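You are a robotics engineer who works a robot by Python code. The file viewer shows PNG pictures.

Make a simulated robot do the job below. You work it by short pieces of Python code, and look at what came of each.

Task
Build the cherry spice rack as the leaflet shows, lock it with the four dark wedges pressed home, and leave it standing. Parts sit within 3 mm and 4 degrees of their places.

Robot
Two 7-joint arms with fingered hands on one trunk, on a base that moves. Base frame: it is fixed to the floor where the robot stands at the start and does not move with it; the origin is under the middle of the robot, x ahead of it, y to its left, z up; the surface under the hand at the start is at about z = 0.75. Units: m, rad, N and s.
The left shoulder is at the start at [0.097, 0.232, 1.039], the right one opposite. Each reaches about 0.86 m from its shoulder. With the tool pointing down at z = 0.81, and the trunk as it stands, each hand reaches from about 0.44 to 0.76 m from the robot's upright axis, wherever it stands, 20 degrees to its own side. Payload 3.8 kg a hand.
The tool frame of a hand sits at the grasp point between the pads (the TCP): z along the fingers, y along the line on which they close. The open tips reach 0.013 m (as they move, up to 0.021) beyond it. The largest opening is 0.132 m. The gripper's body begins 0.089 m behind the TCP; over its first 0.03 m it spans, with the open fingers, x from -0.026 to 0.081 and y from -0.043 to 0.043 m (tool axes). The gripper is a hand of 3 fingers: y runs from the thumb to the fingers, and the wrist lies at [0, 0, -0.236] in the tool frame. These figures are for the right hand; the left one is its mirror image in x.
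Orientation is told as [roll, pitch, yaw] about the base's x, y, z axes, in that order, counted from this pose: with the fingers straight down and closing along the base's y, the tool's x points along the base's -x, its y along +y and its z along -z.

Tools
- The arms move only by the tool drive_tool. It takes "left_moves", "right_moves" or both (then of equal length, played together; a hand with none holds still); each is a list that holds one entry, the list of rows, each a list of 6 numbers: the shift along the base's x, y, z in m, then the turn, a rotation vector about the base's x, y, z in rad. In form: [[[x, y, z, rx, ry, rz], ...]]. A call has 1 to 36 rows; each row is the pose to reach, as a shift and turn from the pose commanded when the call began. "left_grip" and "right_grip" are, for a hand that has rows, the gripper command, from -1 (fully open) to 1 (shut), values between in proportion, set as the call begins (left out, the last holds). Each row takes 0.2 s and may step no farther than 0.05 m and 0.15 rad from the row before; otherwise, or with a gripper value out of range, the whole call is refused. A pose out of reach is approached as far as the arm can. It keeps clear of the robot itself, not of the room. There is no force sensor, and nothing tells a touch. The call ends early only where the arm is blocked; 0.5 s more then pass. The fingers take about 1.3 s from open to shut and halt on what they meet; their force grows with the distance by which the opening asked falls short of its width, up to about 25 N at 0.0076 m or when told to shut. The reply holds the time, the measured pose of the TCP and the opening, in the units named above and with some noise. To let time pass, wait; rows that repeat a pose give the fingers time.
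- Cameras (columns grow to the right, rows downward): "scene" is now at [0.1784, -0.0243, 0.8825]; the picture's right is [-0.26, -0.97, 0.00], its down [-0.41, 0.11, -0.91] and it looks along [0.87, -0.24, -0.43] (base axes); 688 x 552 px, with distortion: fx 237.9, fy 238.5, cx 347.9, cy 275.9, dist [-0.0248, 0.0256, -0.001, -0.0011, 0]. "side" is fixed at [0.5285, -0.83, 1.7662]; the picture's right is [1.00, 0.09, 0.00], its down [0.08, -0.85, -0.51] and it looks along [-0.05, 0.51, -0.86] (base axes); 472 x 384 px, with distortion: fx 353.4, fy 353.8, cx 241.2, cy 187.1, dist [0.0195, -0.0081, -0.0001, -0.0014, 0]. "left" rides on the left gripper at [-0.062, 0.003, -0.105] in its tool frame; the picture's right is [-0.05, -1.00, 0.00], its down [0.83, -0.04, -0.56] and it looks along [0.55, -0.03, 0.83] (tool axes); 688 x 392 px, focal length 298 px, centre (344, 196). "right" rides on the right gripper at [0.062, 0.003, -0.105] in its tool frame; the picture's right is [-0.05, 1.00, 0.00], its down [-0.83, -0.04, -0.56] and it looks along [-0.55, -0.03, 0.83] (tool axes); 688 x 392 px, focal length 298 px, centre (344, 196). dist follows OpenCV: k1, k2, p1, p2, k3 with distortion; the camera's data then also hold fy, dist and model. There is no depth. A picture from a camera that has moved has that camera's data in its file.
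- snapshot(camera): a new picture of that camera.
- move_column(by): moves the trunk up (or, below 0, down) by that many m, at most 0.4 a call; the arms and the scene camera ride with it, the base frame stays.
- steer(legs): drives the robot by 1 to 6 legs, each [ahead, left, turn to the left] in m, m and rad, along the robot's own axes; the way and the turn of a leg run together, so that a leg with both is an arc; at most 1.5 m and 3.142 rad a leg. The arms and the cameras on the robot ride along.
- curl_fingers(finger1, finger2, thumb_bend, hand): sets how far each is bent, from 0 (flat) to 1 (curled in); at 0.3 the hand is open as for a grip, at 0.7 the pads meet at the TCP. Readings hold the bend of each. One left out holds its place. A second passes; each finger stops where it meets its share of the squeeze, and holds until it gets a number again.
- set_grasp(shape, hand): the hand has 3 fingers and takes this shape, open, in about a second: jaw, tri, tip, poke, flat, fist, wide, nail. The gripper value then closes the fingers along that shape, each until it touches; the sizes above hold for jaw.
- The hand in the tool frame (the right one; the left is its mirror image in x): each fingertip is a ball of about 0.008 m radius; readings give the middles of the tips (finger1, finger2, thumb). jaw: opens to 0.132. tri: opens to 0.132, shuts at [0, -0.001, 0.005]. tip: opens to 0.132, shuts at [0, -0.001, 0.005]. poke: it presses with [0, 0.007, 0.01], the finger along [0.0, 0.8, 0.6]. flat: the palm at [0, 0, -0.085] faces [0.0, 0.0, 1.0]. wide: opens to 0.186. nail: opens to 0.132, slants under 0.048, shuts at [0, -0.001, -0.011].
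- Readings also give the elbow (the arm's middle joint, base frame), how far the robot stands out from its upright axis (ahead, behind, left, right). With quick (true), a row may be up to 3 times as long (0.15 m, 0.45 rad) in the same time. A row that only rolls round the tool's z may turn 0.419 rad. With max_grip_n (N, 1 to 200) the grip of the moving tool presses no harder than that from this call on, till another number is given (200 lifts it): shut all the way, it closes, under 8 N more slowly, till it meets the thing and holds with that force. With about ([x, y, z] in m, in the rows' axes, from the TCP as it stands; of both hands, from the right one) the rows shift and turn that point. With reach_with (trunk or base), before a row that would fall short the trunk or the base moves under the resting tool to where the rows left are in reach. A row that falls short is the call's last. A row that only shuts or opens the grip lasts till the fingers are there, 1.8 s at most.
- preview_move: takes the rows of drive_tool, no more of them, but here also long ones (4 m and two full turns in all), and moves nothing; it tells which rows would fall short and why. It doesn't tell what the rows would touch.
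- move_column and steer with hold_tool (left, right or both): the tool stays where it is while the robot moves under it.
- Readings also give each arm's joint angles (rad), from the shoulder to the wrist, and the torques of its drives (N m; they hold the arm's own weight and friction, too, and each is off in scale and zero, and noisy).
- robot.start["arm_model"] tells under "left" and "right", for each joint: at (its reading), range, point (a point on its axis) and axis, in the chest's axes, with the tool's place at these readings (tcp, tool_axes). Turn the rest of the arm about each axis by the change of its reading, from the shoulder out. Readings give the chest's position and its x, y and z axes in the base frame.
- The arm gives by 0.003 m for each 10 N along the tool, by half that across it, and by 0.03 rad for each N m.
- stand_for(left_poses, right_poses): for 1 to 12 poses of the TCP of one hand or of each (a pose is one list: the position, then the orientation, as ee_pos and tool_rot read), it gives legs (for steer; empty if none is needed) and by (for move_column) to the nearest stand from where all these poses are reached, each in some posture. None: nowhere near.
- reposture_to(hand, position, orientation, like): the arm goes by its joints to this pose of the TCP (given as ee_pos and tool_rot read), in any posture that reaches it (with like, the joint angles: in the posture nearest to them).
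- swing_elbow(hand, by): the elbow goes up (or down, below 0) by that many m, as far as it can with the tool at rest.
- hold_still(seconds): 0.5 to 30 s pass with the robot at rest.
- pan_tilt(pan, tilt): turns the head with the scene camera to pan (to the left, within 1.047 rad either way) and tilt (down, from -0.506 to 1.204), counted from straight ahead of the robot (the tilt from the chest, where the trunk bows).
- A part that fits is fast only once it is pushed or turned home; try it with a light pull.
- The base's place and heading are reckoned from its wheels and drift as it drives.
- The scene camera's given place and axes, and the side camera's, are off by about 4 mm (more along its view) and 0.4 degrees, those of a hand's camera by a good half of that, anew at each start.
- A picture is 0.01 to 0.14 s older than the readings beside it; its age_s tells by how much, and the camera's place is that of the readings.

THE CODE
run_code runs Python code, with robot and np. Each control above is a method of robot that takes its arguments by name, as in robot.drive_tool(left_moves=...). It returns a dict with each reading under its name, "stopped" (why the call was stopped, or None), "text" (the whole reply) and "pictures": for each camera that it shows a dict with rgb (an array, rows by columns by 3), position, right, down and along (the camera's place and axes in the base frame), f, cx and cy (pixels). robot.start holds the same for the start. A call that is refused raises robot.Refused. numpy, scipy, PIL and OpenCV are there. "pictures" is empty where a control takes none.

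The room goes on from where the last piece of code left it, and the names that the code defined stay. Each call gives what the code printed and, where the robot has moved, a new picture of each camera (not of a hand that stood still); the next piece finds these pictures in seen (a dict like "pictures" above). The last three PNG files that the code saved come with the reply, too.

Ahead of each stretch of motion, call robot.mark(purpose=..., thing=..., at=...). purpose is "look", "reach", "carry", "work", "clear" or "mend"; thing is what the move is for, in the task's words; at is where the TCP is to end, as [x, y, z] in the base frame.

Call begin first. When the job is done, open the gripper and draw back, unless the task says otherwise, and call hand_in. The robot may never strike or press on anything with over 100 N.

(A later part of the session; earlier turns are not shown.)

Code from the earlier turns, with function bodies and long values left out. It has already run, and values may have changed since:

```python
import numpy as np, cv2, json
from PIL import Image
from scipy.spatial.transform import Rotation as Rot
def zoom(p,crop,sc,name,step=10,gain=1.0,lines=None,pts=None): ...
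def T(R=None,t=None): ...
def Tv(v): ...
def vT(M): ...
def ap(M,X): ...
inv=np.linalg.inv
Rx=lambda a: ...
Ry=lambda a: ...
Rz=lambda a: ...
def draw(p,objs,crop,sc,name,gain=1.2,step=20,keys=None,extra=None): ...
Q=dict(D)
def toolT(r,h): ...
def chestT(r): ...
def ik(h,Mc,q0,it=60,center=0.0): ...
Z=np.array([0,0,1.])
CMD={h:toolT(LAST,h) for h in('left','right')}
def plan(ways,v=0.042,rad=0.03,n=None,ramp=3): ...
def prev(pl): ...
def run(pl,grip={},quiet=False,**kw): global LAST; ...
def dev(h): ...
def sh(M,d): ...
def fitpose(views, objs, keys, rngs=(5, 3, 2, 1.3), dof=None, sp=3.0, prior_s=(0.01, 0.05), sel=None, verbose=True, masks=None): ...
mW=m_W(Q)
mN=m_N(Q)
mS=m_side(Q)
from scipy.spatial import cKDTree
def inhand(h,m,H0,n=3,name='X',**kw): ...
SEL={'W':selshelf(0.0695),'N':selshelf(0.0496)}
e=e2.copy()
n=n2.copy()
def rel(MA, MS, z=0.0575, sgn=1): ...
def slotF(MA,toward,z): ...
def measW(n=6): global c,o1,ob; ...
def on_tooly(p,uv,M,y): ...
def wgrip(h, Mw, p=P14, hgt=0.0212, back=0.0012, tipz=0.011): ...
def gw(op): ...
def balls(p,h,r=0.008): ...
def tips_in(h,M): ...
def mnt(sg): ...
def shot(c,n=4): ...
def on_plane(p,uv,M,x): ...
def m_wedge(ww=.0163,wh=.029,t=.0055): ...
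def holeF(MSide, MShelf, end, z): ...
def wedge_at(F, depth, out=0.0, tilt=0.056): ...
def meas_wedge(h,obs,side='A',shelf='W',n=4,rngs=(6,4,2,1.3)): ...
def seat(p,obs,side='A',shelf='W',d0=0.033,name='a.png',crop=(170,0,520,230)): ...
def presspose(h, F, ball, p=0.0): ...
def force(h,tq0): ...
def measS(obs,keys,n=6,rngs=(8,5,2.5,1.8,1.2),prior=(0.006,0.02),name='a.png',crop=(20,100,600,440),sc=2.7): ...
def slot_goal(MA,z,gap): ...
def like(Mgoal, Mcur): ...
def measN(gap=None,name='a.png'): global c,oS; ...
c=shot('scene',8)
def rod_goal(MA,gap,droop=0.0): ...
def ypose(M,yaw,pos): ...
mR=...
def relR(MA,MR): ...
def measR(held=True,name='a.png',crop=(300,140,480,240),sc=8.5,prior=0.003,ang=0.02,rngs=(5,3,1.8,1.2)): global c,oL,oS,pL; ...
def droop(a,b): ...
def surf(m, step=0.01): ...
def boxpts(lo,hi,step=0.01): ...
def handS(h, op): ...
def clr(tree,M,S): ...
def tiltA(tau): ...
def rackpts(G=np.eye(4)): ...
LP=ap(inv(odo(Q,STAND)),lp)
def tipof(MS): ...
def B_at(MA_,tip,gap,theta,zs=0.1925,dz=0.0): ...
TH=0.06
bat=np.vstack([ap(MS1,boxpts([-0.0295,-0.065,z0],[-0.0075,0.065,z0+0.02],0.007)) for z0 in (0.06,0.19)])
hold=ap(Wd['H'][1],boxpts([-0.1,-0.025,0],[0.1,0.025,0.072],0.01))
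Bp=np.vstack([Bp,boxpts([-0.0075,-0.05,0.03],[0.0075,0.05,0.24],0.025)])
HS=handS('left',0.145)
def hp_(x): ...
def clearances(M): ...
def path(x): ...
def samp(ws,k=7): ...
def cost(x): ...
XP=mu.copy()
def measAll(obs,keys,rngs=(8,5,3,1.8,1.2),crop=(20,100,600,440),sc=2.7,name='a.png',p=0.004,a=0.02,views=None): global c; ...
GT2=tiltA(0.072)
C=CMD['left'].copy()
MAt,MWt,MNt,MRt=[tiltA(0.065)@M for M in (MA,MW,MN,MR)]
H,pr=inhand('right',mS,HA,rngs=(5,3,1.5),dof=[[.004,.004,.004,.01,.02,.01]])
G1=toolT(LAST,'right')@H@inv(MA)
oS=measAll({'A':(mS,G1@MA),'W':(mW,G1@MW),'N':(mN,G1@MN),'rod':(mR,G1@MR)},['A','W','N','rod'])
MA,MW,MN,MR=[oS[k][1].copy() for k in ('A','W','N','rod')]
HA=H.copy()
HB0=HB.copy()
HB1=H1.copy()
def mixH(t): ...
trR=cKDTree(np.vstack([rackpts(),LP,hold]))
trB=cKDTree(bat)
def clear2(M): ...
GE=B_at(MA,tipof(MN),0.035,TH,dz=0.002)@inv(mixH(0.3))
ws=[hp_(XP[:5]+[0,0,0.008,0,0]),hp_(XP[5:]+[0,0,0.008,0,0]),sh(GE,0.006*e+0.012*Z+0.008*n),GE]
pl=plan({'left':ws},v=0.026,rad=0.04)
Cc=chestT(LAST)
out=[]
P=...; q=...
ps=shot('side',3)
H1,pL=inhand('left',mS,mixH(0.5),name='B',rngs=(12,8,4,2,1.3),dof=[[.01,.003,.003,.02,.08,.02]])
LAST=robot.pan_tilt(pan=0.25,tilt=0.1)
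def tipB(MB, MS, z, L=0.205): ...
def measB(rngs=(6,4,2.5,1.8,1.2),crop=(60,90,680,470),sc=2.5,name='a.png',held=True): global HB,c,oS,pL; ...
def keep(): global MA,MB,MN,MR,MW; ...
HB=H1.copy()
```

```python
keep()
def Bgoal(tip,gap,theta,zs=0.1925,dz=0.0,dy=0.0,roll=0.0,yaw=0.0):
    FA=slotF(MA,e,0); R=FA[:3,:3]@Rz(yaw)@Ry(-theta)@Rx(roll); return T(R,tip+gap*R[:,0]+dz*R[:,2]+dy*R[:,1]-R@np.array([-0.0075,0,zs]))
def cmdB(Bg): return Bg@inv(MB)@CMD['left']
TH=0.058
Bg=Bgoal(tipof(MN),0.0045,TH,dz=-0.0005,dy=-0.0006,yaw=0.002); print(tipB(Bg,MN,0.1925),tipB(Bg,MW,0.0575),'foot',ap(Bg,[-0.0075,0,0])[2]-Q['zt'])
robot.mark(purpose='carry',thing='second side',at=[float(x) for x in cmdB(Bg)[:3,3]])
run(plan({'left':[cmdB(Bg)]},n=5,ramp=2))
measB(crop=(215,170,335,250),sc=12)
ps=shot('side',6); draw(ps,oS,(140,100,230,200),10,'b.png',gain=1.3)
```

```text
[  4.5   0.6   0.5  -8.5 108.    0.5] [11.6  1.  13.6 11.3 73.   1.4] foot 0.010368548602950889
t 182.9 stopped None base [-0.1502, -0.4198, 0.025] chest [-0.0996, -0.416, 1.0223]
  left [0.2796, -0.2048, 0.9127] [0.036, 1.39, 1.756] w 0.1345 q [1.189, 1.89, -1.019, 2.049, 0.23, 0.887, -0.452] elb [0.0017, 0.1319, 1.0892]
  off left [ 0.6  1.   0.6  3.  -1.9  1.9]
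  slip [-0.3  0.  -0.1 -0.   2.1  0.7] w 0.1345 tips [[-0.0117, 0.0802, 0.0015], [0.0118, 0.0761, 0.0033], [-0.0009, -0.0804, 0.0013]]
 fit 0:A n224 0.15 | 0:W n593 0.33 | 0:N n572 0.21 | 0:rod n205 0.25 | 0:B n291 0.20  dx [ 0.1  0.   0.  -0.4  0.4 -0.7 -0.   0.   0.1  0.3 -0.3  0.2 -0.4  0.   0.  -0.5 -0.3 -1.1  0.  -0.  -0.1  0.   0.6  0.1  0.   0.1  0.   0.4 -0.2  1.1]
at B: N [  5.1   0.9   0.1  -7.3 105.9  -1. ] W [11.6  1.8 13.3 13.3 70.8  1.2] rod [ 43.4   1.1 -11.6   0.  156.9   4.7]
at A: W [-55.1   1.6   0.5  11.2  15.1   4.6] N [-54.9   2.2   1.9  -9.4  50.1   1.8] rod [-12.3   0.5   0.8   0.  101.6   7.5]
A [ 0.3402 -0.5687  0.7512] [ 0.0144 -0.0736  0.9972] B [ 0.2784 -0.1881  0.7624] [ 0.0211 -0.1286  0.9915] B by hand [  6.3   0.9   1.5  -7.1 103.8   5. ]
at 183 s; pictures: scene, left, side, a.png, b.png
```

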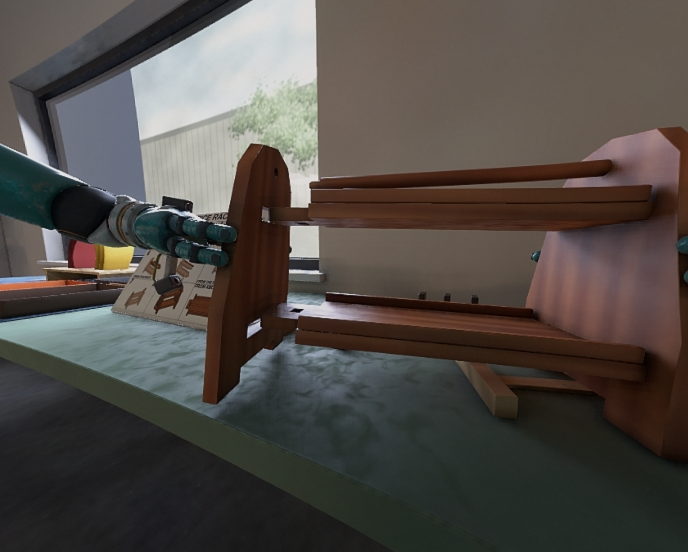

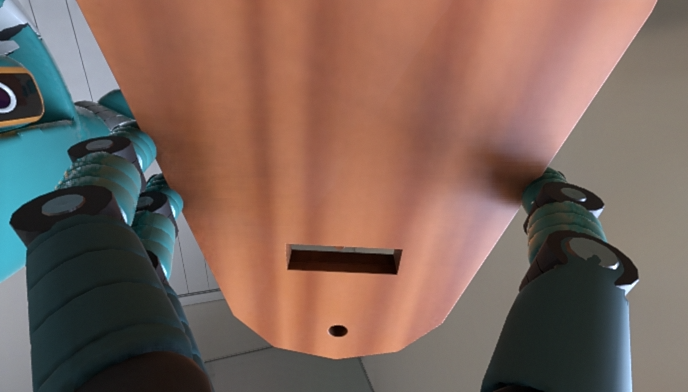

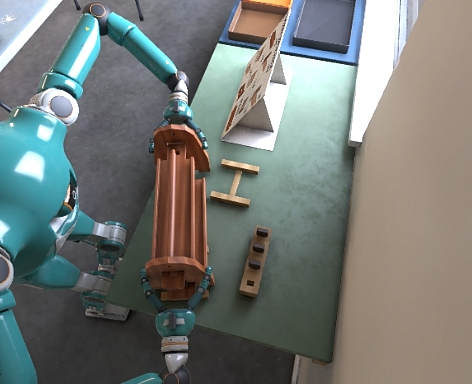

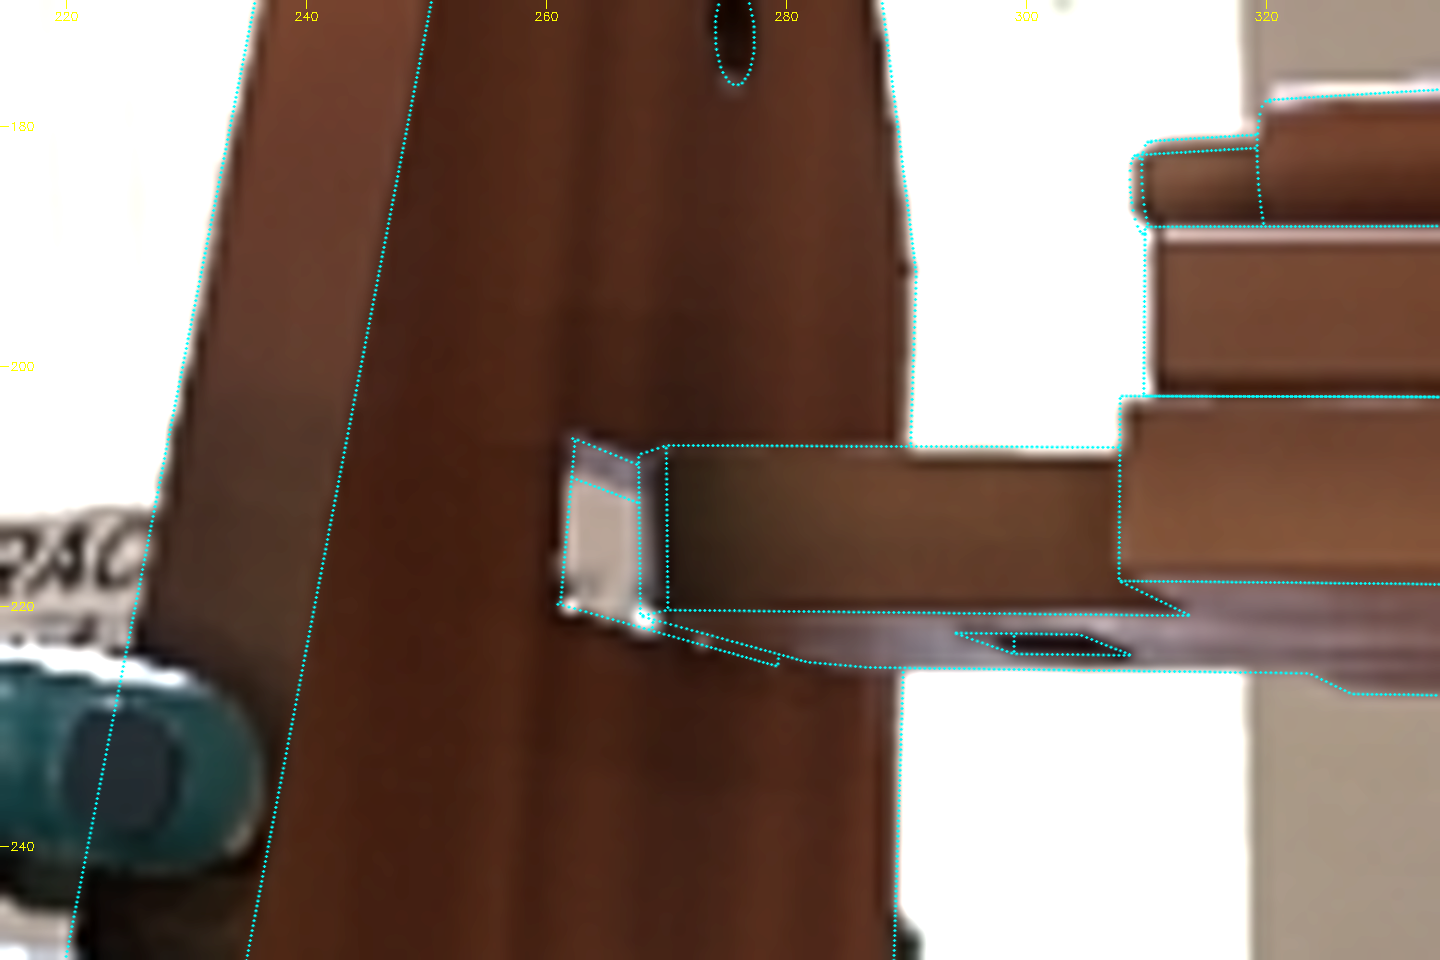

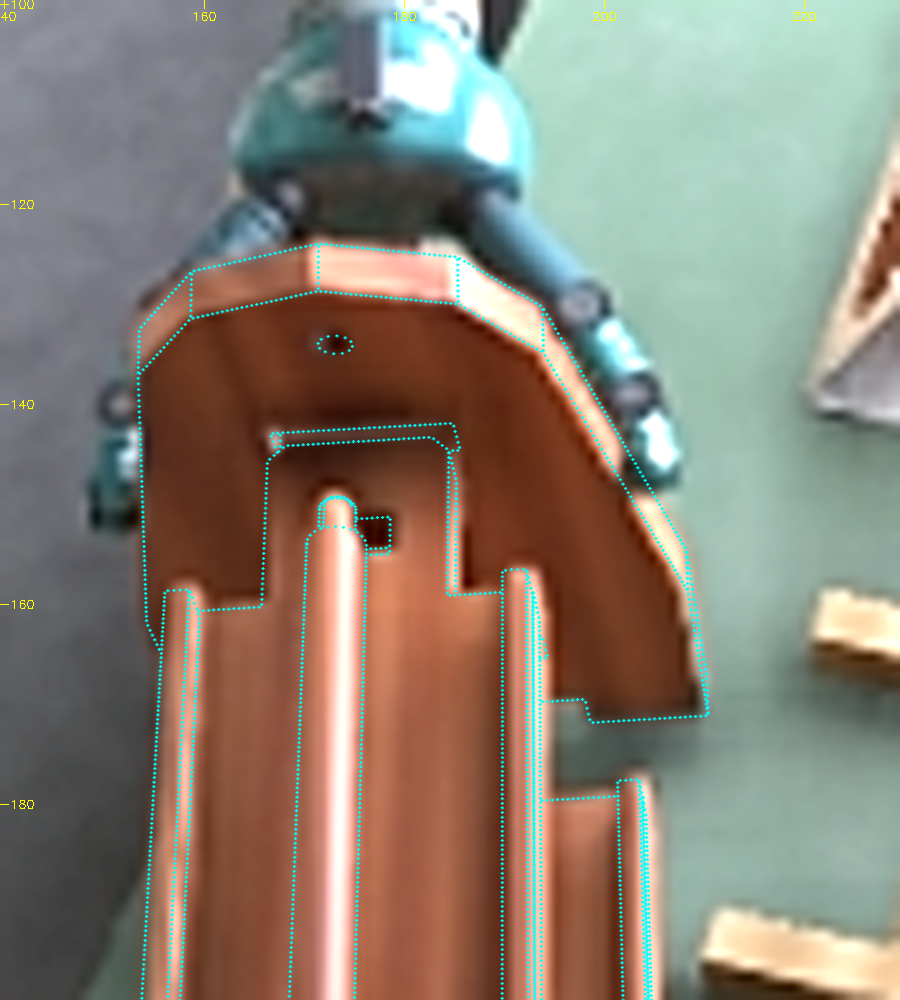

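```python
keep()
tqL0=np.array(LAST['left_joint torques']); tqR1=np.array(LAST['right_joint torques'])
tN=tipof(MN)
def Bshift(gap,z,y=0.0,tip=None,zs=0.1925,dth=0.0):
    R=MB[:3,:3]@Ry(-dth); tp=tN if tip is None else tip
    return T(R,tp+R@np.array([gap,-y,-z])/1000-R@np.array([-0.0075,0,zs]))
gs=[Bshift(g,0.35+0.106*g,0.3) for g in (3,0.5,-2,-4.5)]
print(tipB(gs[-1],MN,0.1925),tipB(gs[-1],MW,0.0575))
run({'left':[cmdB(B_) for B_ in gs]})
print('force L',force('left',tqL0),'R',force('right',tqR1),dev('right'))
measB(crop=(215,170,335,250),sc=12)
```

```text
[ -4.5   0.3  -0.1  -7.3 105.9  -1. ] [ 2.   1.2 13.  13.3 70.8  1.2]
t 184.2 stopped None base [-0.1502, -0.4197, 0.025] chest [-0.0996, -0.4159, 1.0223]
  left [0.2818, -0.215, 0.9123] [0.049, 1.393, 1.773] w 0.1341 q [1.192, 1.876, -1.012, 2.066, 0.225, 0.853, -0.442] elb [0.0044, 0.1341, 1.0811]
  off left [ 1.8  0.3  1.2 -0.4 -0.2  6.1]
force L [ 2.  -4.5  0.5] R [ 0.6  2.3 -0. ] [-1.2  1.8  6.   6.9 -5.   4.5]
  slip [-3.1  0.1  0.1  0.9 21.5  0.8] w 0.1341 tips [[-0.0117, 0.0802, 0.0015], [0.0118, 0.0761, 0.0033], [-0.0009, -0.0804, 0.0013]]
 fit 0:A n226 0.15 | 0:W n595 0.33 | 0:N n575 0.24 | 0:rod n211 0.26 | 0:B n283 0.21  dx [ 0.1  0.1 -0.  -0.1  0.2 -0.8 -0.1 -0.1  0.1  0.2 -0.3  0.2 -0.2  0.2  0.   0.3 -0.  -0.3 -0.3 -0.  -0.1  0.   0.6 -0.5  0.1  0.1 -0.  -0.1 -0.5  0.7]
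at B: N [-1.6  1.7  0.4 -9.  80.9  0.7] W [ 1.8  2.2 13.5 11.7 45.7  3.7] rod [ 37.8   1.6 -12.4   0.  132.9   6.1]
at A: W [-55.2   1.5   0.5  11.3  15.    5.5] N [-55.    2.5   1.9  -9.3  50.2   2.3] rod [-12.5   0.6   0.8   0.  102.4   7.8]
A [ 0.3401 -0.5691  0.7512] [ 0.015  -0.0754  0.997 ] B [ 0.279  -0.2     0.7612] [ 0.0196 -0.1056  0.9942] B by hand [ -2.1   3.3   1.1 -10.   77.4   3.4]
at 184 s; pictures: scene, left, side, a.png
```

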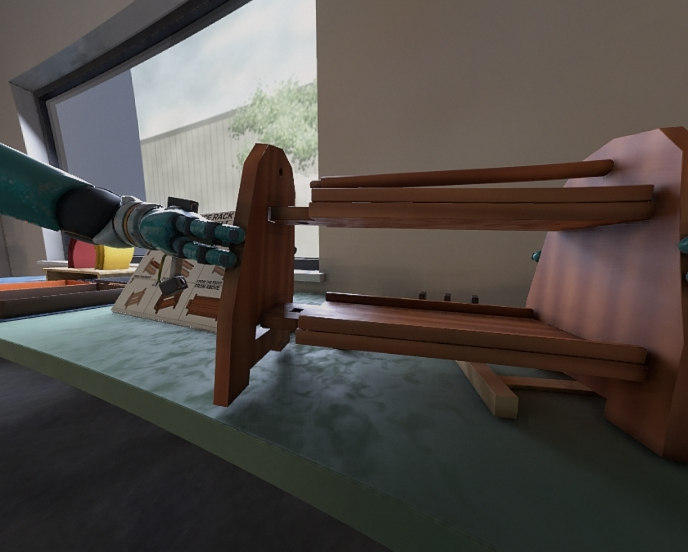

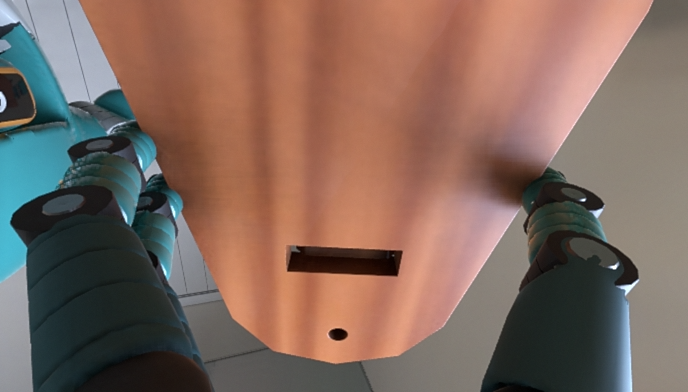

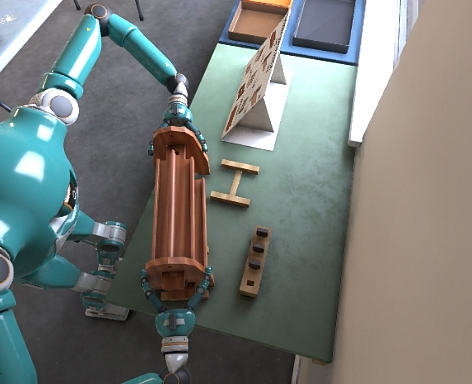

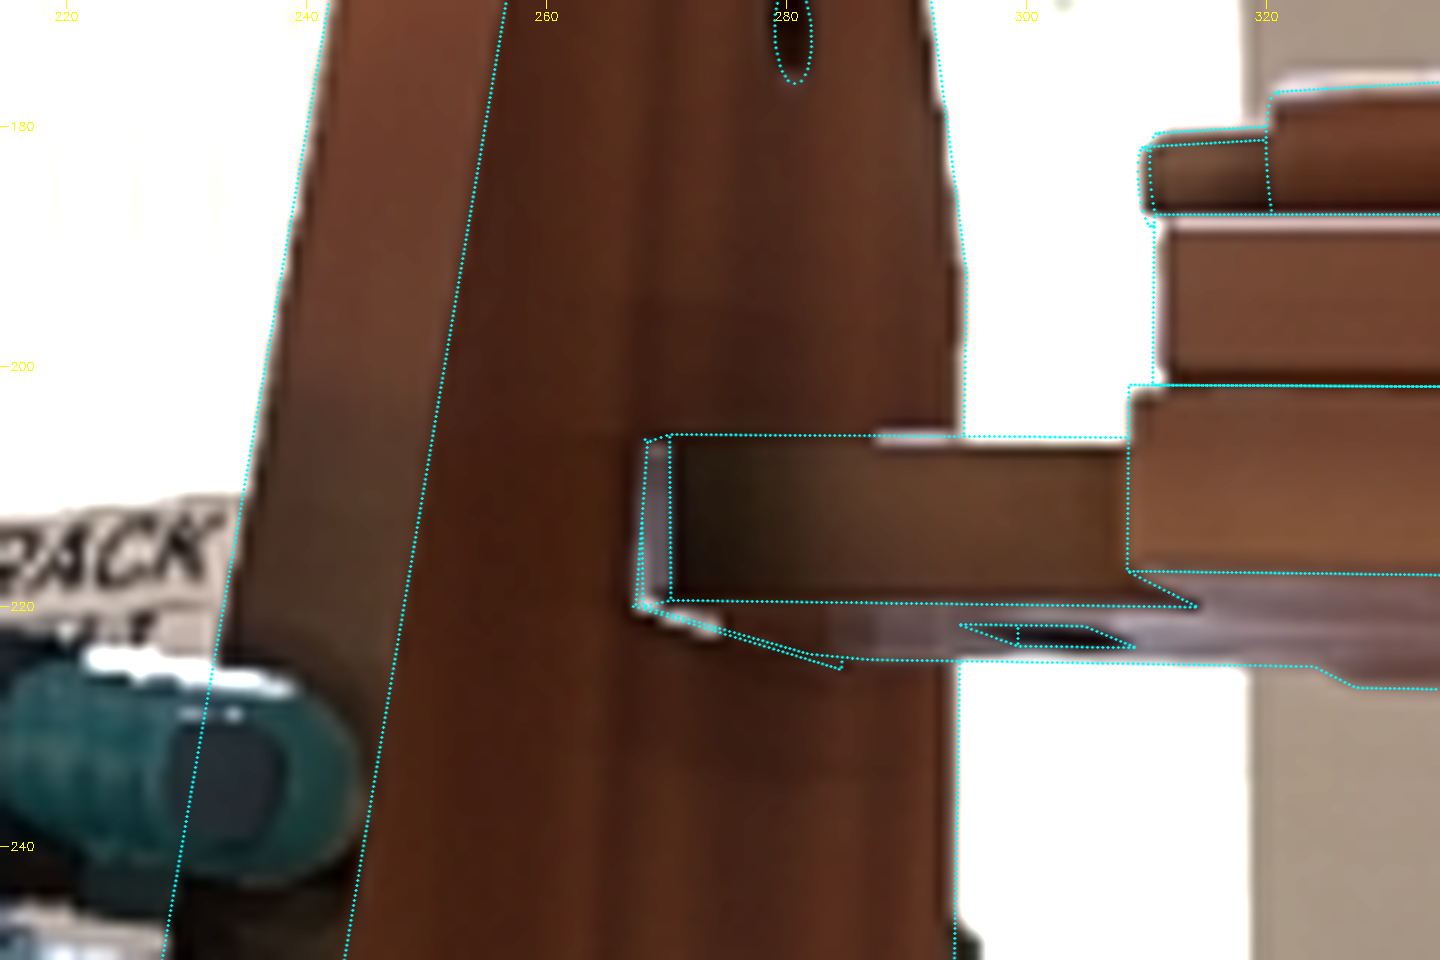

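```python
pL=shot('left',8)
ob=dict(oS); Gx=(toolT(LAST,'left')@HB)@inv(oS['B'][1]); ob={k:(m,Gx@M) for k,(m,M) in oS.items()}
a=zoom(pL,(280,236,410,282),13,None,gain=3.2); b=draw(pL,ob,(280,236,410,282),13,None,gain=3.2,keys=['B','N'])
Image.fromarray(np.vstack([a,b])).save('a.png')
ps=shot('side',10); o2=fitpose([ps],oS,['B','N','W'],rngs=(2,1.5,1),sel=SEL,dof=[[.0003,.003,.0003,.001,.001,.001]]*3)
print(tipB(o2['B'][1],o2['N'][1],0.1925),tipB(o2['B'][1],o2['W'][1],0.0575))
a=zoom(ps,(155,135,200,170),18,None,gain=2); b=draw(ps,o2,(155,135,200,170),18,None,gain=2); Image.fromarray(np.hstack([a,b])).save('b.png')
zoom(c,(258,198,298,232),26,'c.png',gain=3)
```

```text
fit 0:B n86 0.17 | 0:N n225 0.35 | 0:W n136 0.36  dx [ 0.   1.3  0.  -0.   0.  -0.   0.  -2.1  0.   0.  -0.  -0.  -0.   1.5  0.   0.  -0.   0.1]
[-1.6 -1.8  0.5 -8.9 80.9  0.7] [ 1.8  2.4 13.6 11.7 45.6  3.7]
at 184 s; pictures: a.png, b.png, c.png
```

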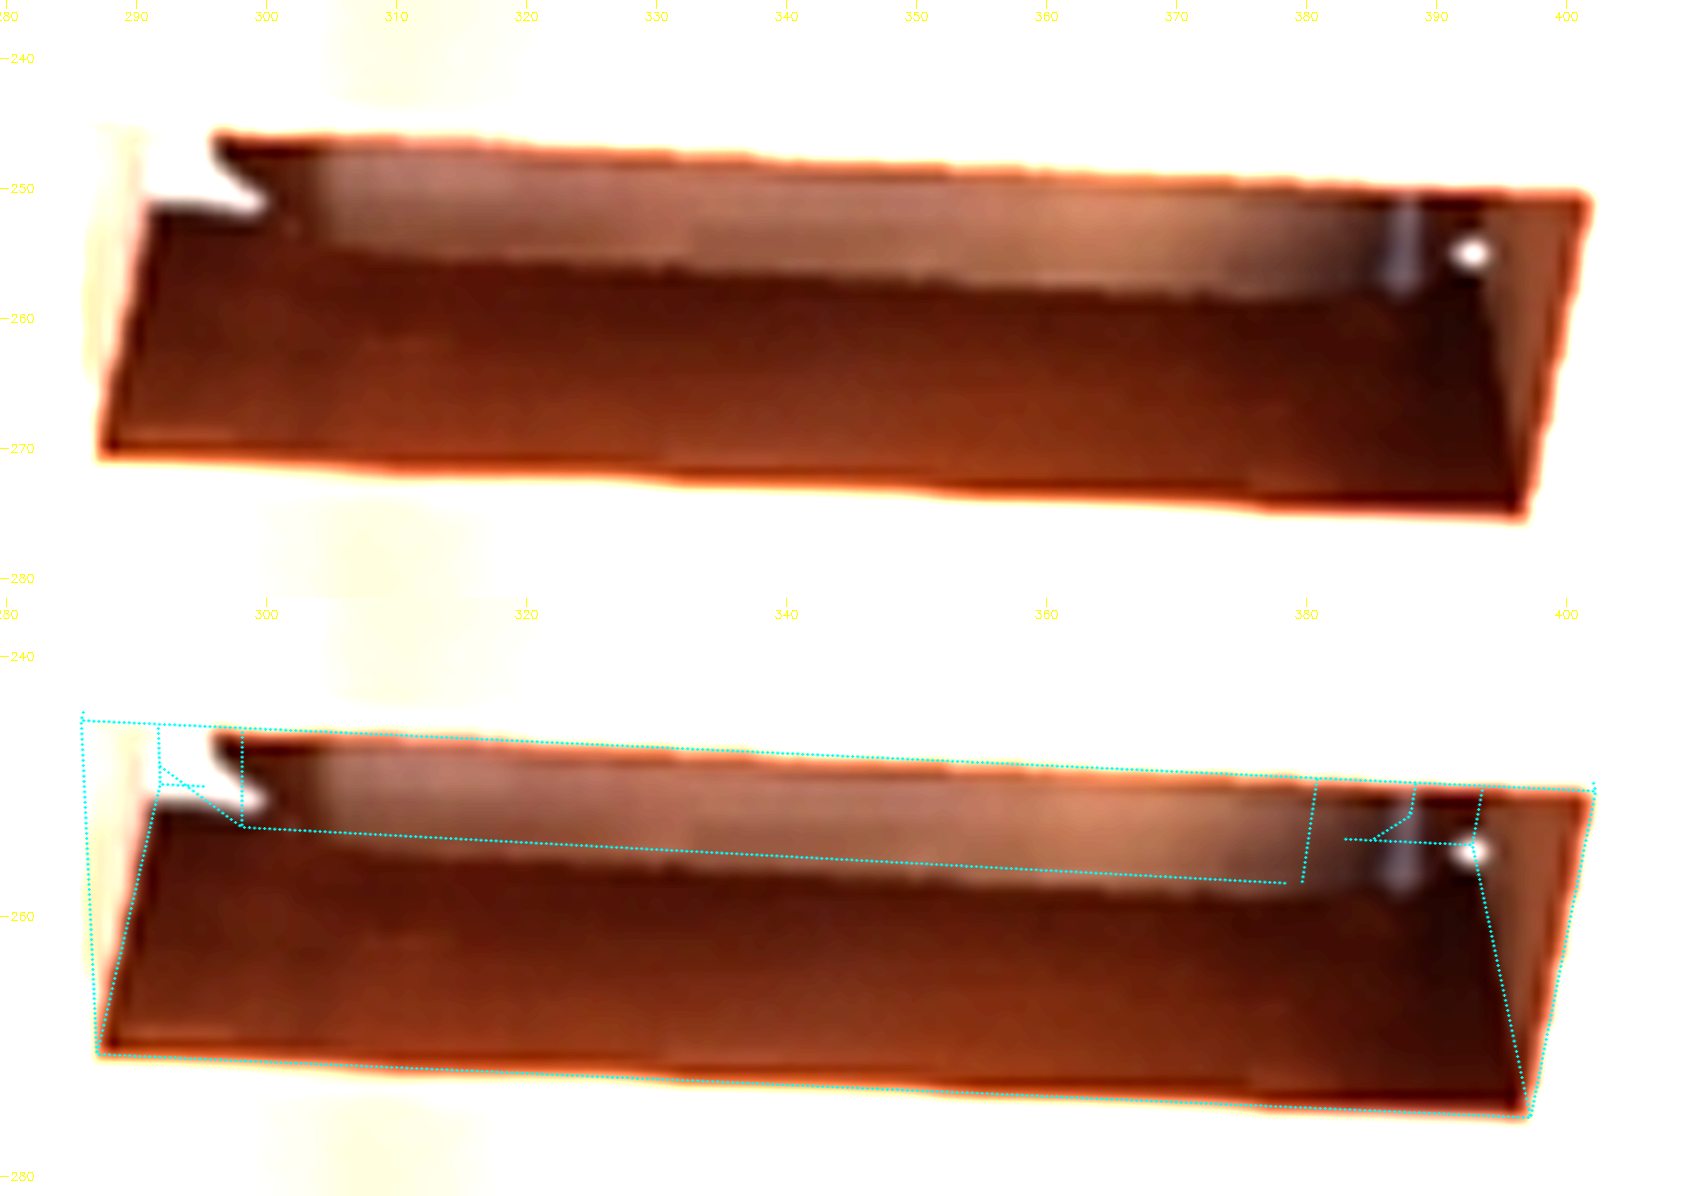

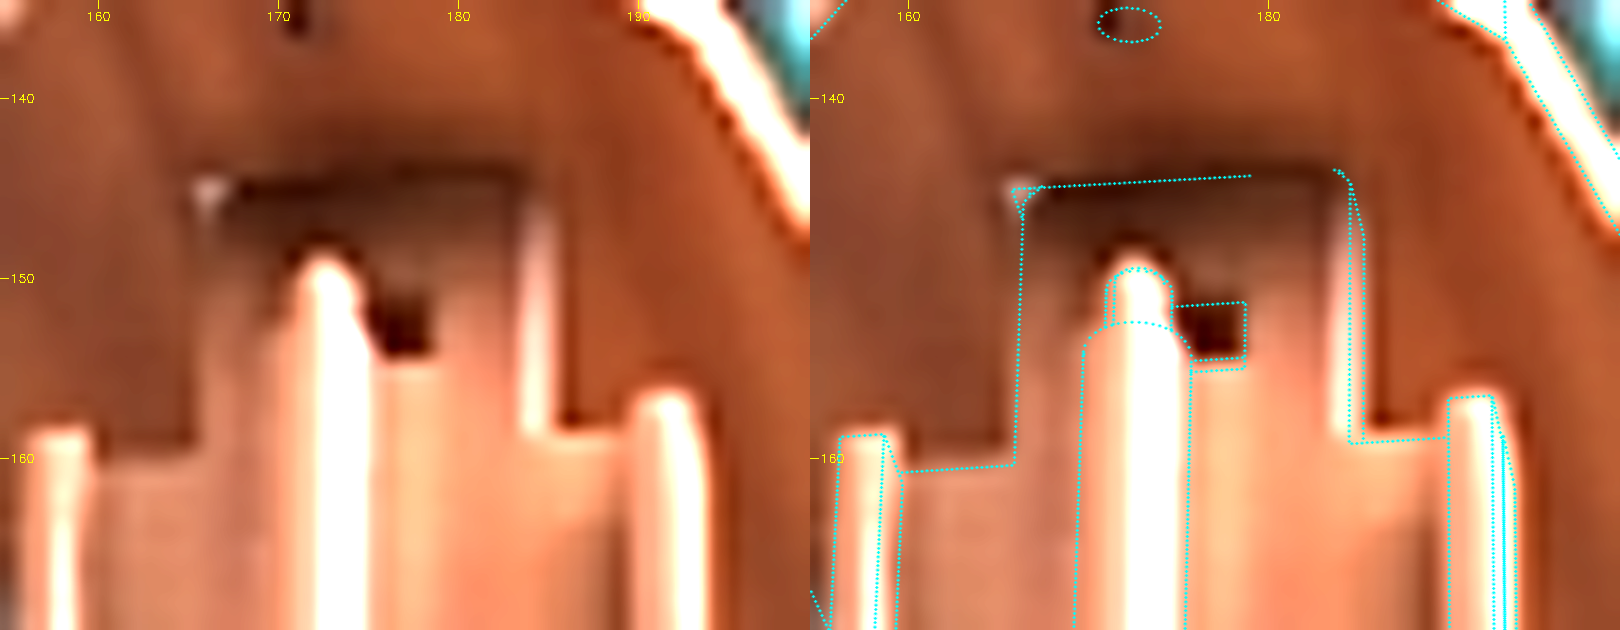

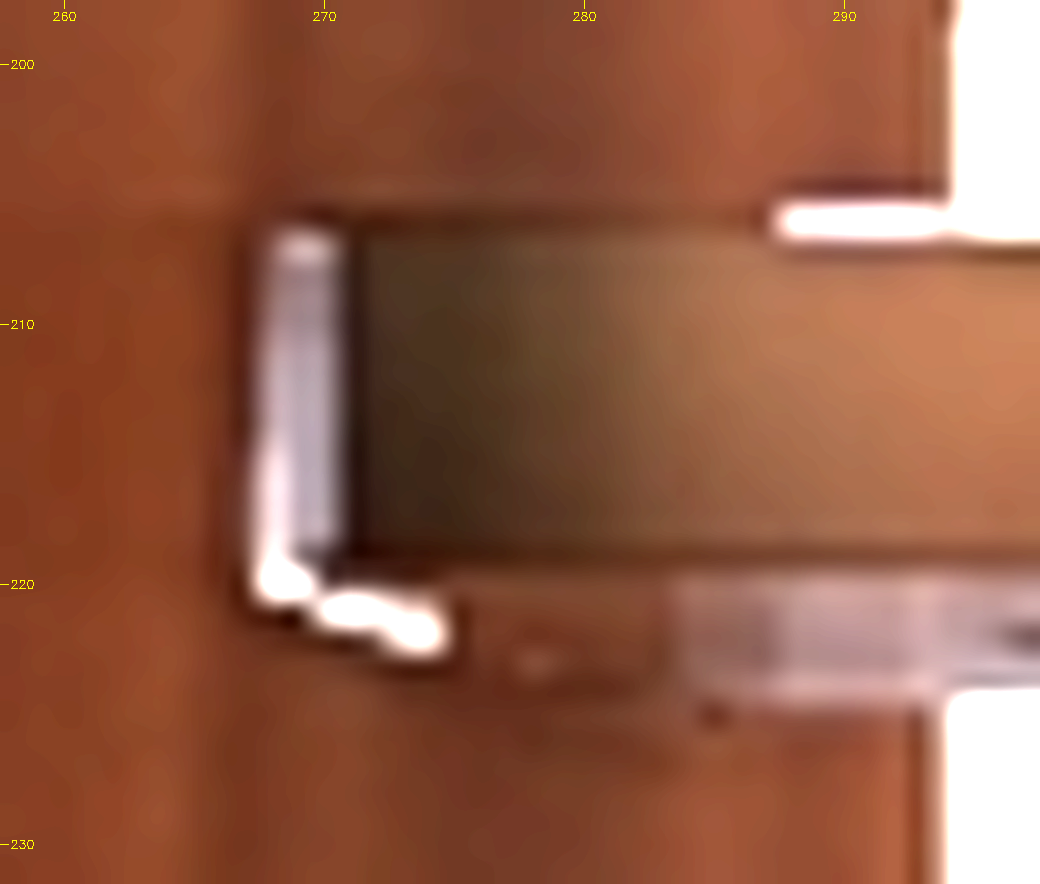

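```python
keep()
pw=T(MB[:3,:3],tipof(MW)); G=pw@T(Ry(-0.014),[0,-0.0016,0])@inv(pw); G0=pw@T(Ry(-0.004),[0,-0.0013,0])@inv(pw)
run({'left':[G0@CMD['left'],G@CMD['left']]})
print('force L',force('left',tqL0),'R',force('right',tqR1),dev('right'))
measB(crop=(215,170,335,350),sc=6)
def slotview(name='b.png'):
    p=shot('left',6); Gx=(toolT(LAST,'left')@HB)@inv(oS['B'][1]); ob={k:(m,Gx@M) for k,(m,M) in oS.items()}
    a=zoom(p,(280,236,410,292),12,None,gain=2.8); b=draw(p,ob,(280,236,410,292),12,None,gain=2.8,keys=['B','N']); Image.fromarray(np.vstack([a,b])).save(name)
slotview()
```

```text
t 185.0 stopped None base [-0.1501, -0.4198, 0.025] chest [-0.0995, -0.416, 1.0223]
  left [0.2828, -0.2164, 0.9117] [0.058, 1.376, 1.773] w 0.1341 q [1.203, 1.866, -1.005, 2.058, 0.19, 0.85, -0.401] elb [0.0059, 0.1338, 1.0798]
  off left [ 1.1 -0.2  0.5  2.1  2.6 -2.7]
force L [ 2.3 -2.5  0.7] R [ 0.4  0.8 -0.2] [-1.3  2.1  6.1  8.9 -4.9  4.5]
  slip [  3.2  -0.   -0.2  -0.4 -21.8  -0.2] w 0.1341 tips [[-0.0117, 0.0802, 0.0015], [0.0118, 0.0761, 0.0033], [-0.0009, -0.0804, 0.0013]]
 fit 0:A n222 0.16 | 0:W n592 0.33 | 0:N n575 0.19 | 0:rod n210 0.27 | 0:B n271 0.21  dx [ 0.   0.   0.   0.1  0.  -0.7 -0.1 -0.   0.   0.7 -0.7  0.4 -0.3  0.  -0.   0.6  0.6  1.  -0.  -0.  -0.   0.   0.2  0.3  0.   0.1 -0.   0.4 -0.2  1. ]
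at B: N [ -5.    3.6  -0.7 -12.1 122.    6.7] W [ 3.1  3.5 12.9  8.8 85.6  8.7] rod [ 32.5   3.3 -12.    0.  173.2  10.8]
at A: W [-55.2   1.3   0.4  12.1  14.4   6.6] N [-55.3   2.3   2.   -8.6  50.8   3.9] rod [-12.5   0.5   0.8   0.  102.7   8.8]
A [ 0.3403 -0.5694  0.7511] [ 0.0141 -0.0715  0.9973] B [ 0.28   -0.1962  0.7612] [ 0.0286 -0.1408  0.9896] B by hand [ -5.4   3.8   0.2 -10.8 120.7  12.4]
at 185 s; pictures: scene, side, a.png, b.png
```

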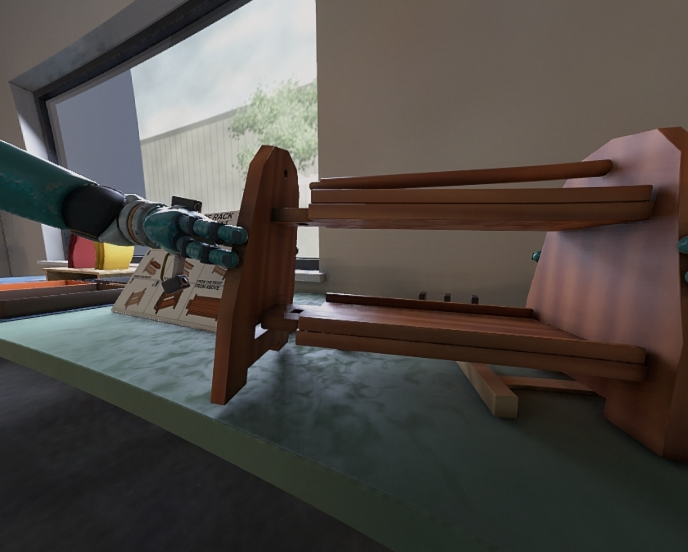

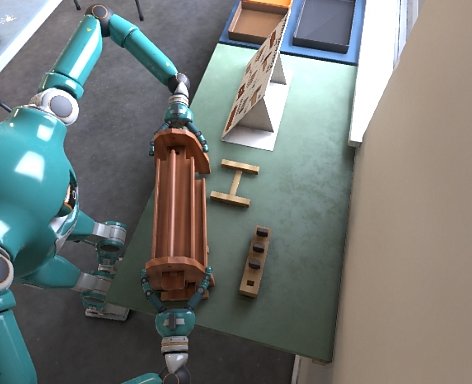

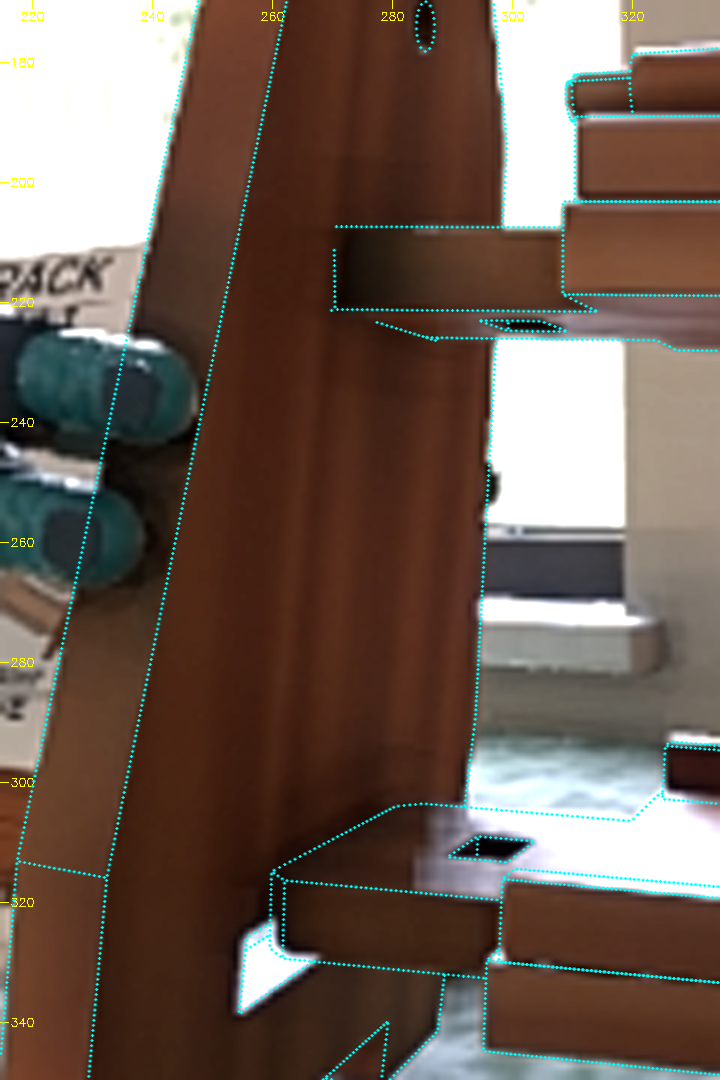

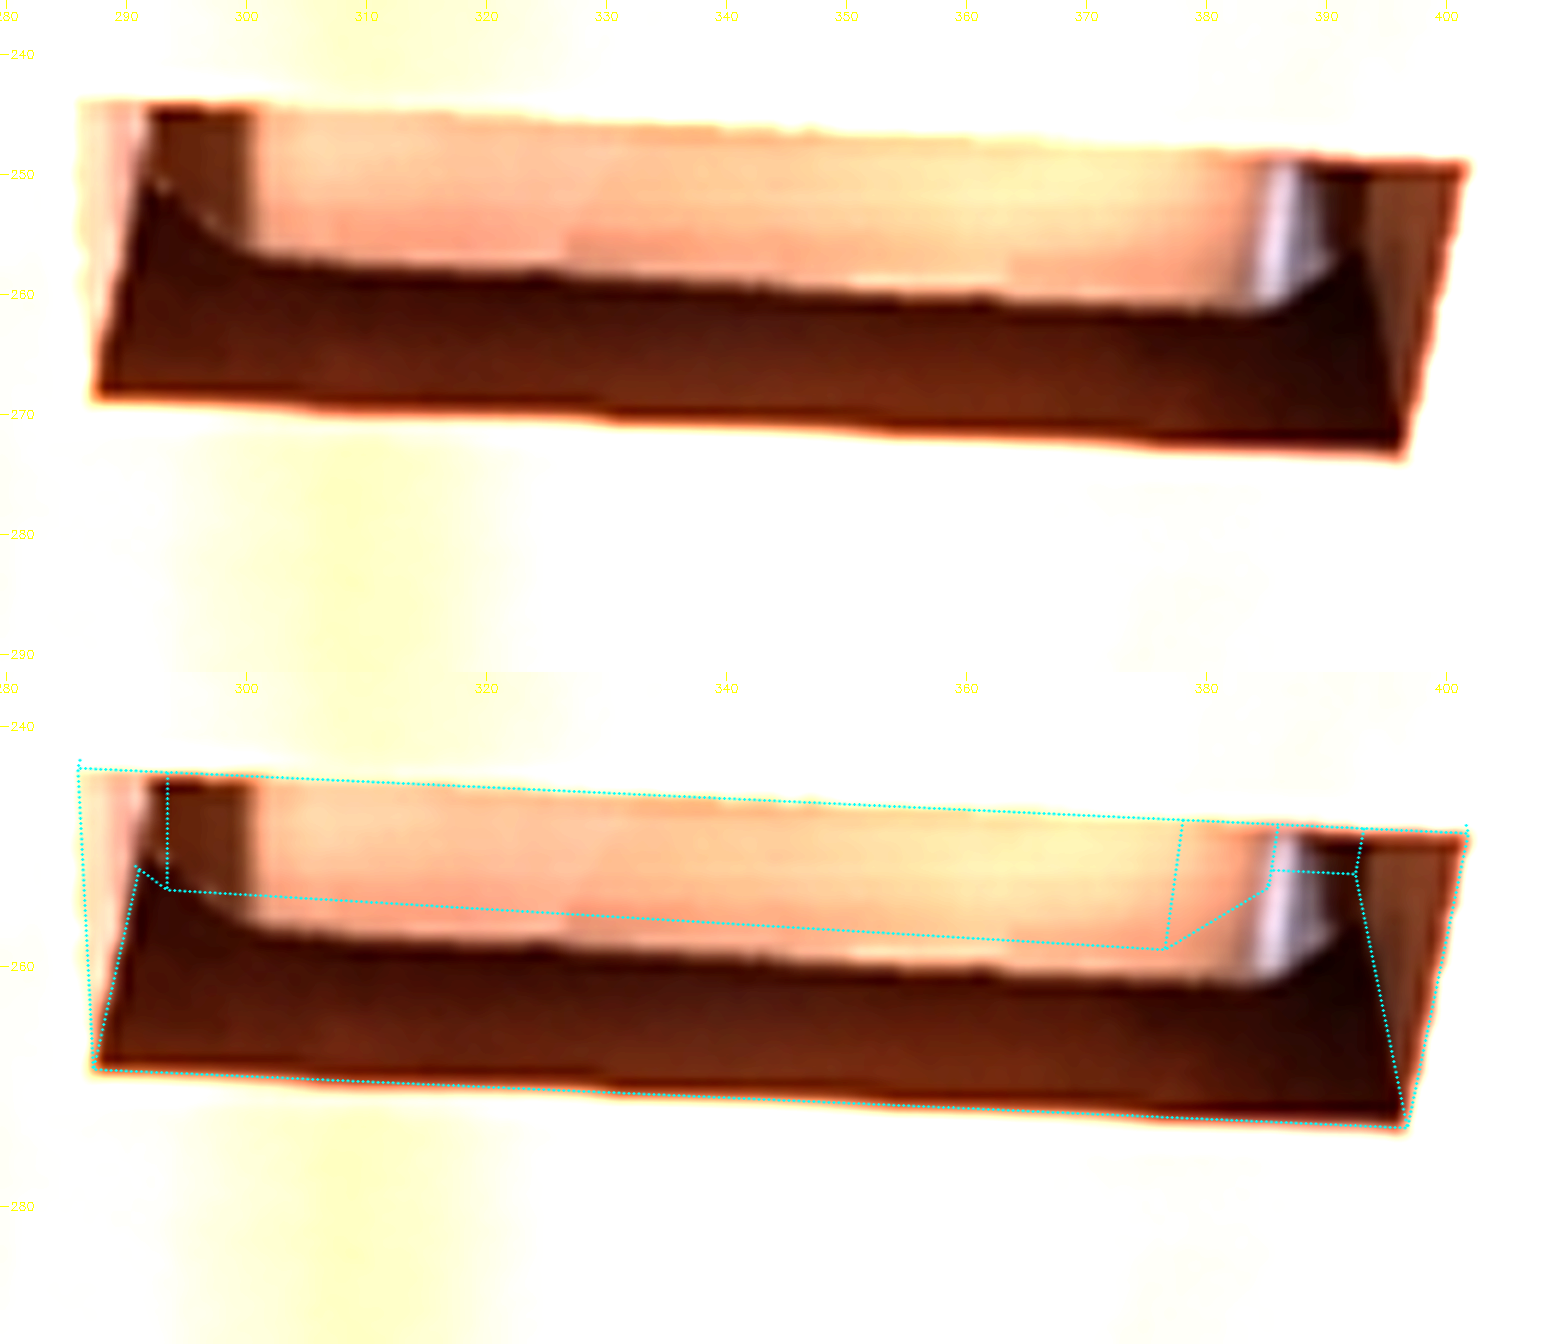

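```python
keep()
upA=MA[:3,2]; L=CMD['left'].copy(); C=CMD['right'].copy()
def Afwd(mm):
    F0=slotF(MA,e,0.0); pv=F0@T(None,[-0.015,0,0]); return pv@T(Ry(mm/152.))@inv(pv)
ks=(0.2,0.55,0.85,1)
run({'left':[sh(L,k*(0.0095*upA+0.0005*e)) for k in ks],'right':[Afwd(3.2*k)@C for k in ks]})
print('force L',force('left',tqL0),'R',force('right',tqR1))
def liftN(a):
    global MN
    F=slotF(MA,e,0.1925)@T(None,[-0.0075,0,0]); MN=F@T(Ry(-a))@inv(F)@MN
liftN(0.026)
measB(crop=(215,170,335,350),sc=6); slotview()
```

```text
t 186.1 stopped None base [-0.1502, -0.4198, 0.025] chest [-0.0997, -0.4163, 1.0223]
  left [0.2822, -0.2176, 0.9218] [0.049, 1.376, 1.764] w 0.1341 q [1.215, 1.88, -0.991, 2.063, 0.188, 0.853, -0.375] elb [0.0038, 0.1302, 1.0886]
  right [0.3412, -0.5771, 0.9022] [-2.96, -1.536, -1.601] w 0.1433 q [0.955, 1.196, -0.377, 1.588, -0.344, 1.274, 0.017] elb [0.0973, -0.9146, 0.8949]
  off left [ 0.4 -1.3  1.2  2.5  0.9 -2.8]
  off right [-1.8  1.4  7.2  1.7 -6.6  5.5]
force L [ 1.3 -1.5  1.7] R [0.4 2.4 1.2]
  slip [-0.4 -0.  -0.  -0.4  2.8 -0.9] w 0.1341 tips [[-0.0117, 0.0802, 0.0015], [0.0118, 0.0761, 0.0033], [-0.0009, -0.0804, 0.0013]]
 fit 0:A n220 0.29 | 0:W n591 0.40 | 0:N n557 0.24 | 0:rod n155 0.24 | 0:B n276 0.20  dx [ 0.7 -0.1  0.4 -1.7 -0.7 -8.1 -1.5 -1.  -0.5  1.2  1.7 -1.7 -0.7 -0.1  0.3 -3.2 -2.5 -2.3 -0.3 -0.1 -2.  -0.  14.8 -1.6  0.1  0.1  0.   0.5 -0.3  1. ]
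at B: N [ -7.4  10.3  -2.1 -11.7  95.2  29.4] W [ 2.8  9.6  0.5 13.6 89.3 31.9] rod [ 31.5   9.  -27.8   0.  189.5  34.3]
at A: W [-56.1   0.2  -0.2  11.5  15.5  13.1] N [-55.5   2.5   0.2 -13.6  21.6   9.7] rod [-12.1   1.    0.9   0.  116.7  15. ]
A [ 0.3402 -0.5681  0.7515] [ 0.0167 -0.0674  0.9976] B [ 0.2802 -0.1976  0.7714] [ 0.0268 -0.14    0.9898] B by hand [-7.6  9.9 -1.  -9.8 92.2 33.5]
at 186 s; pictures: scene, right, left, side, a.png, b.png
```

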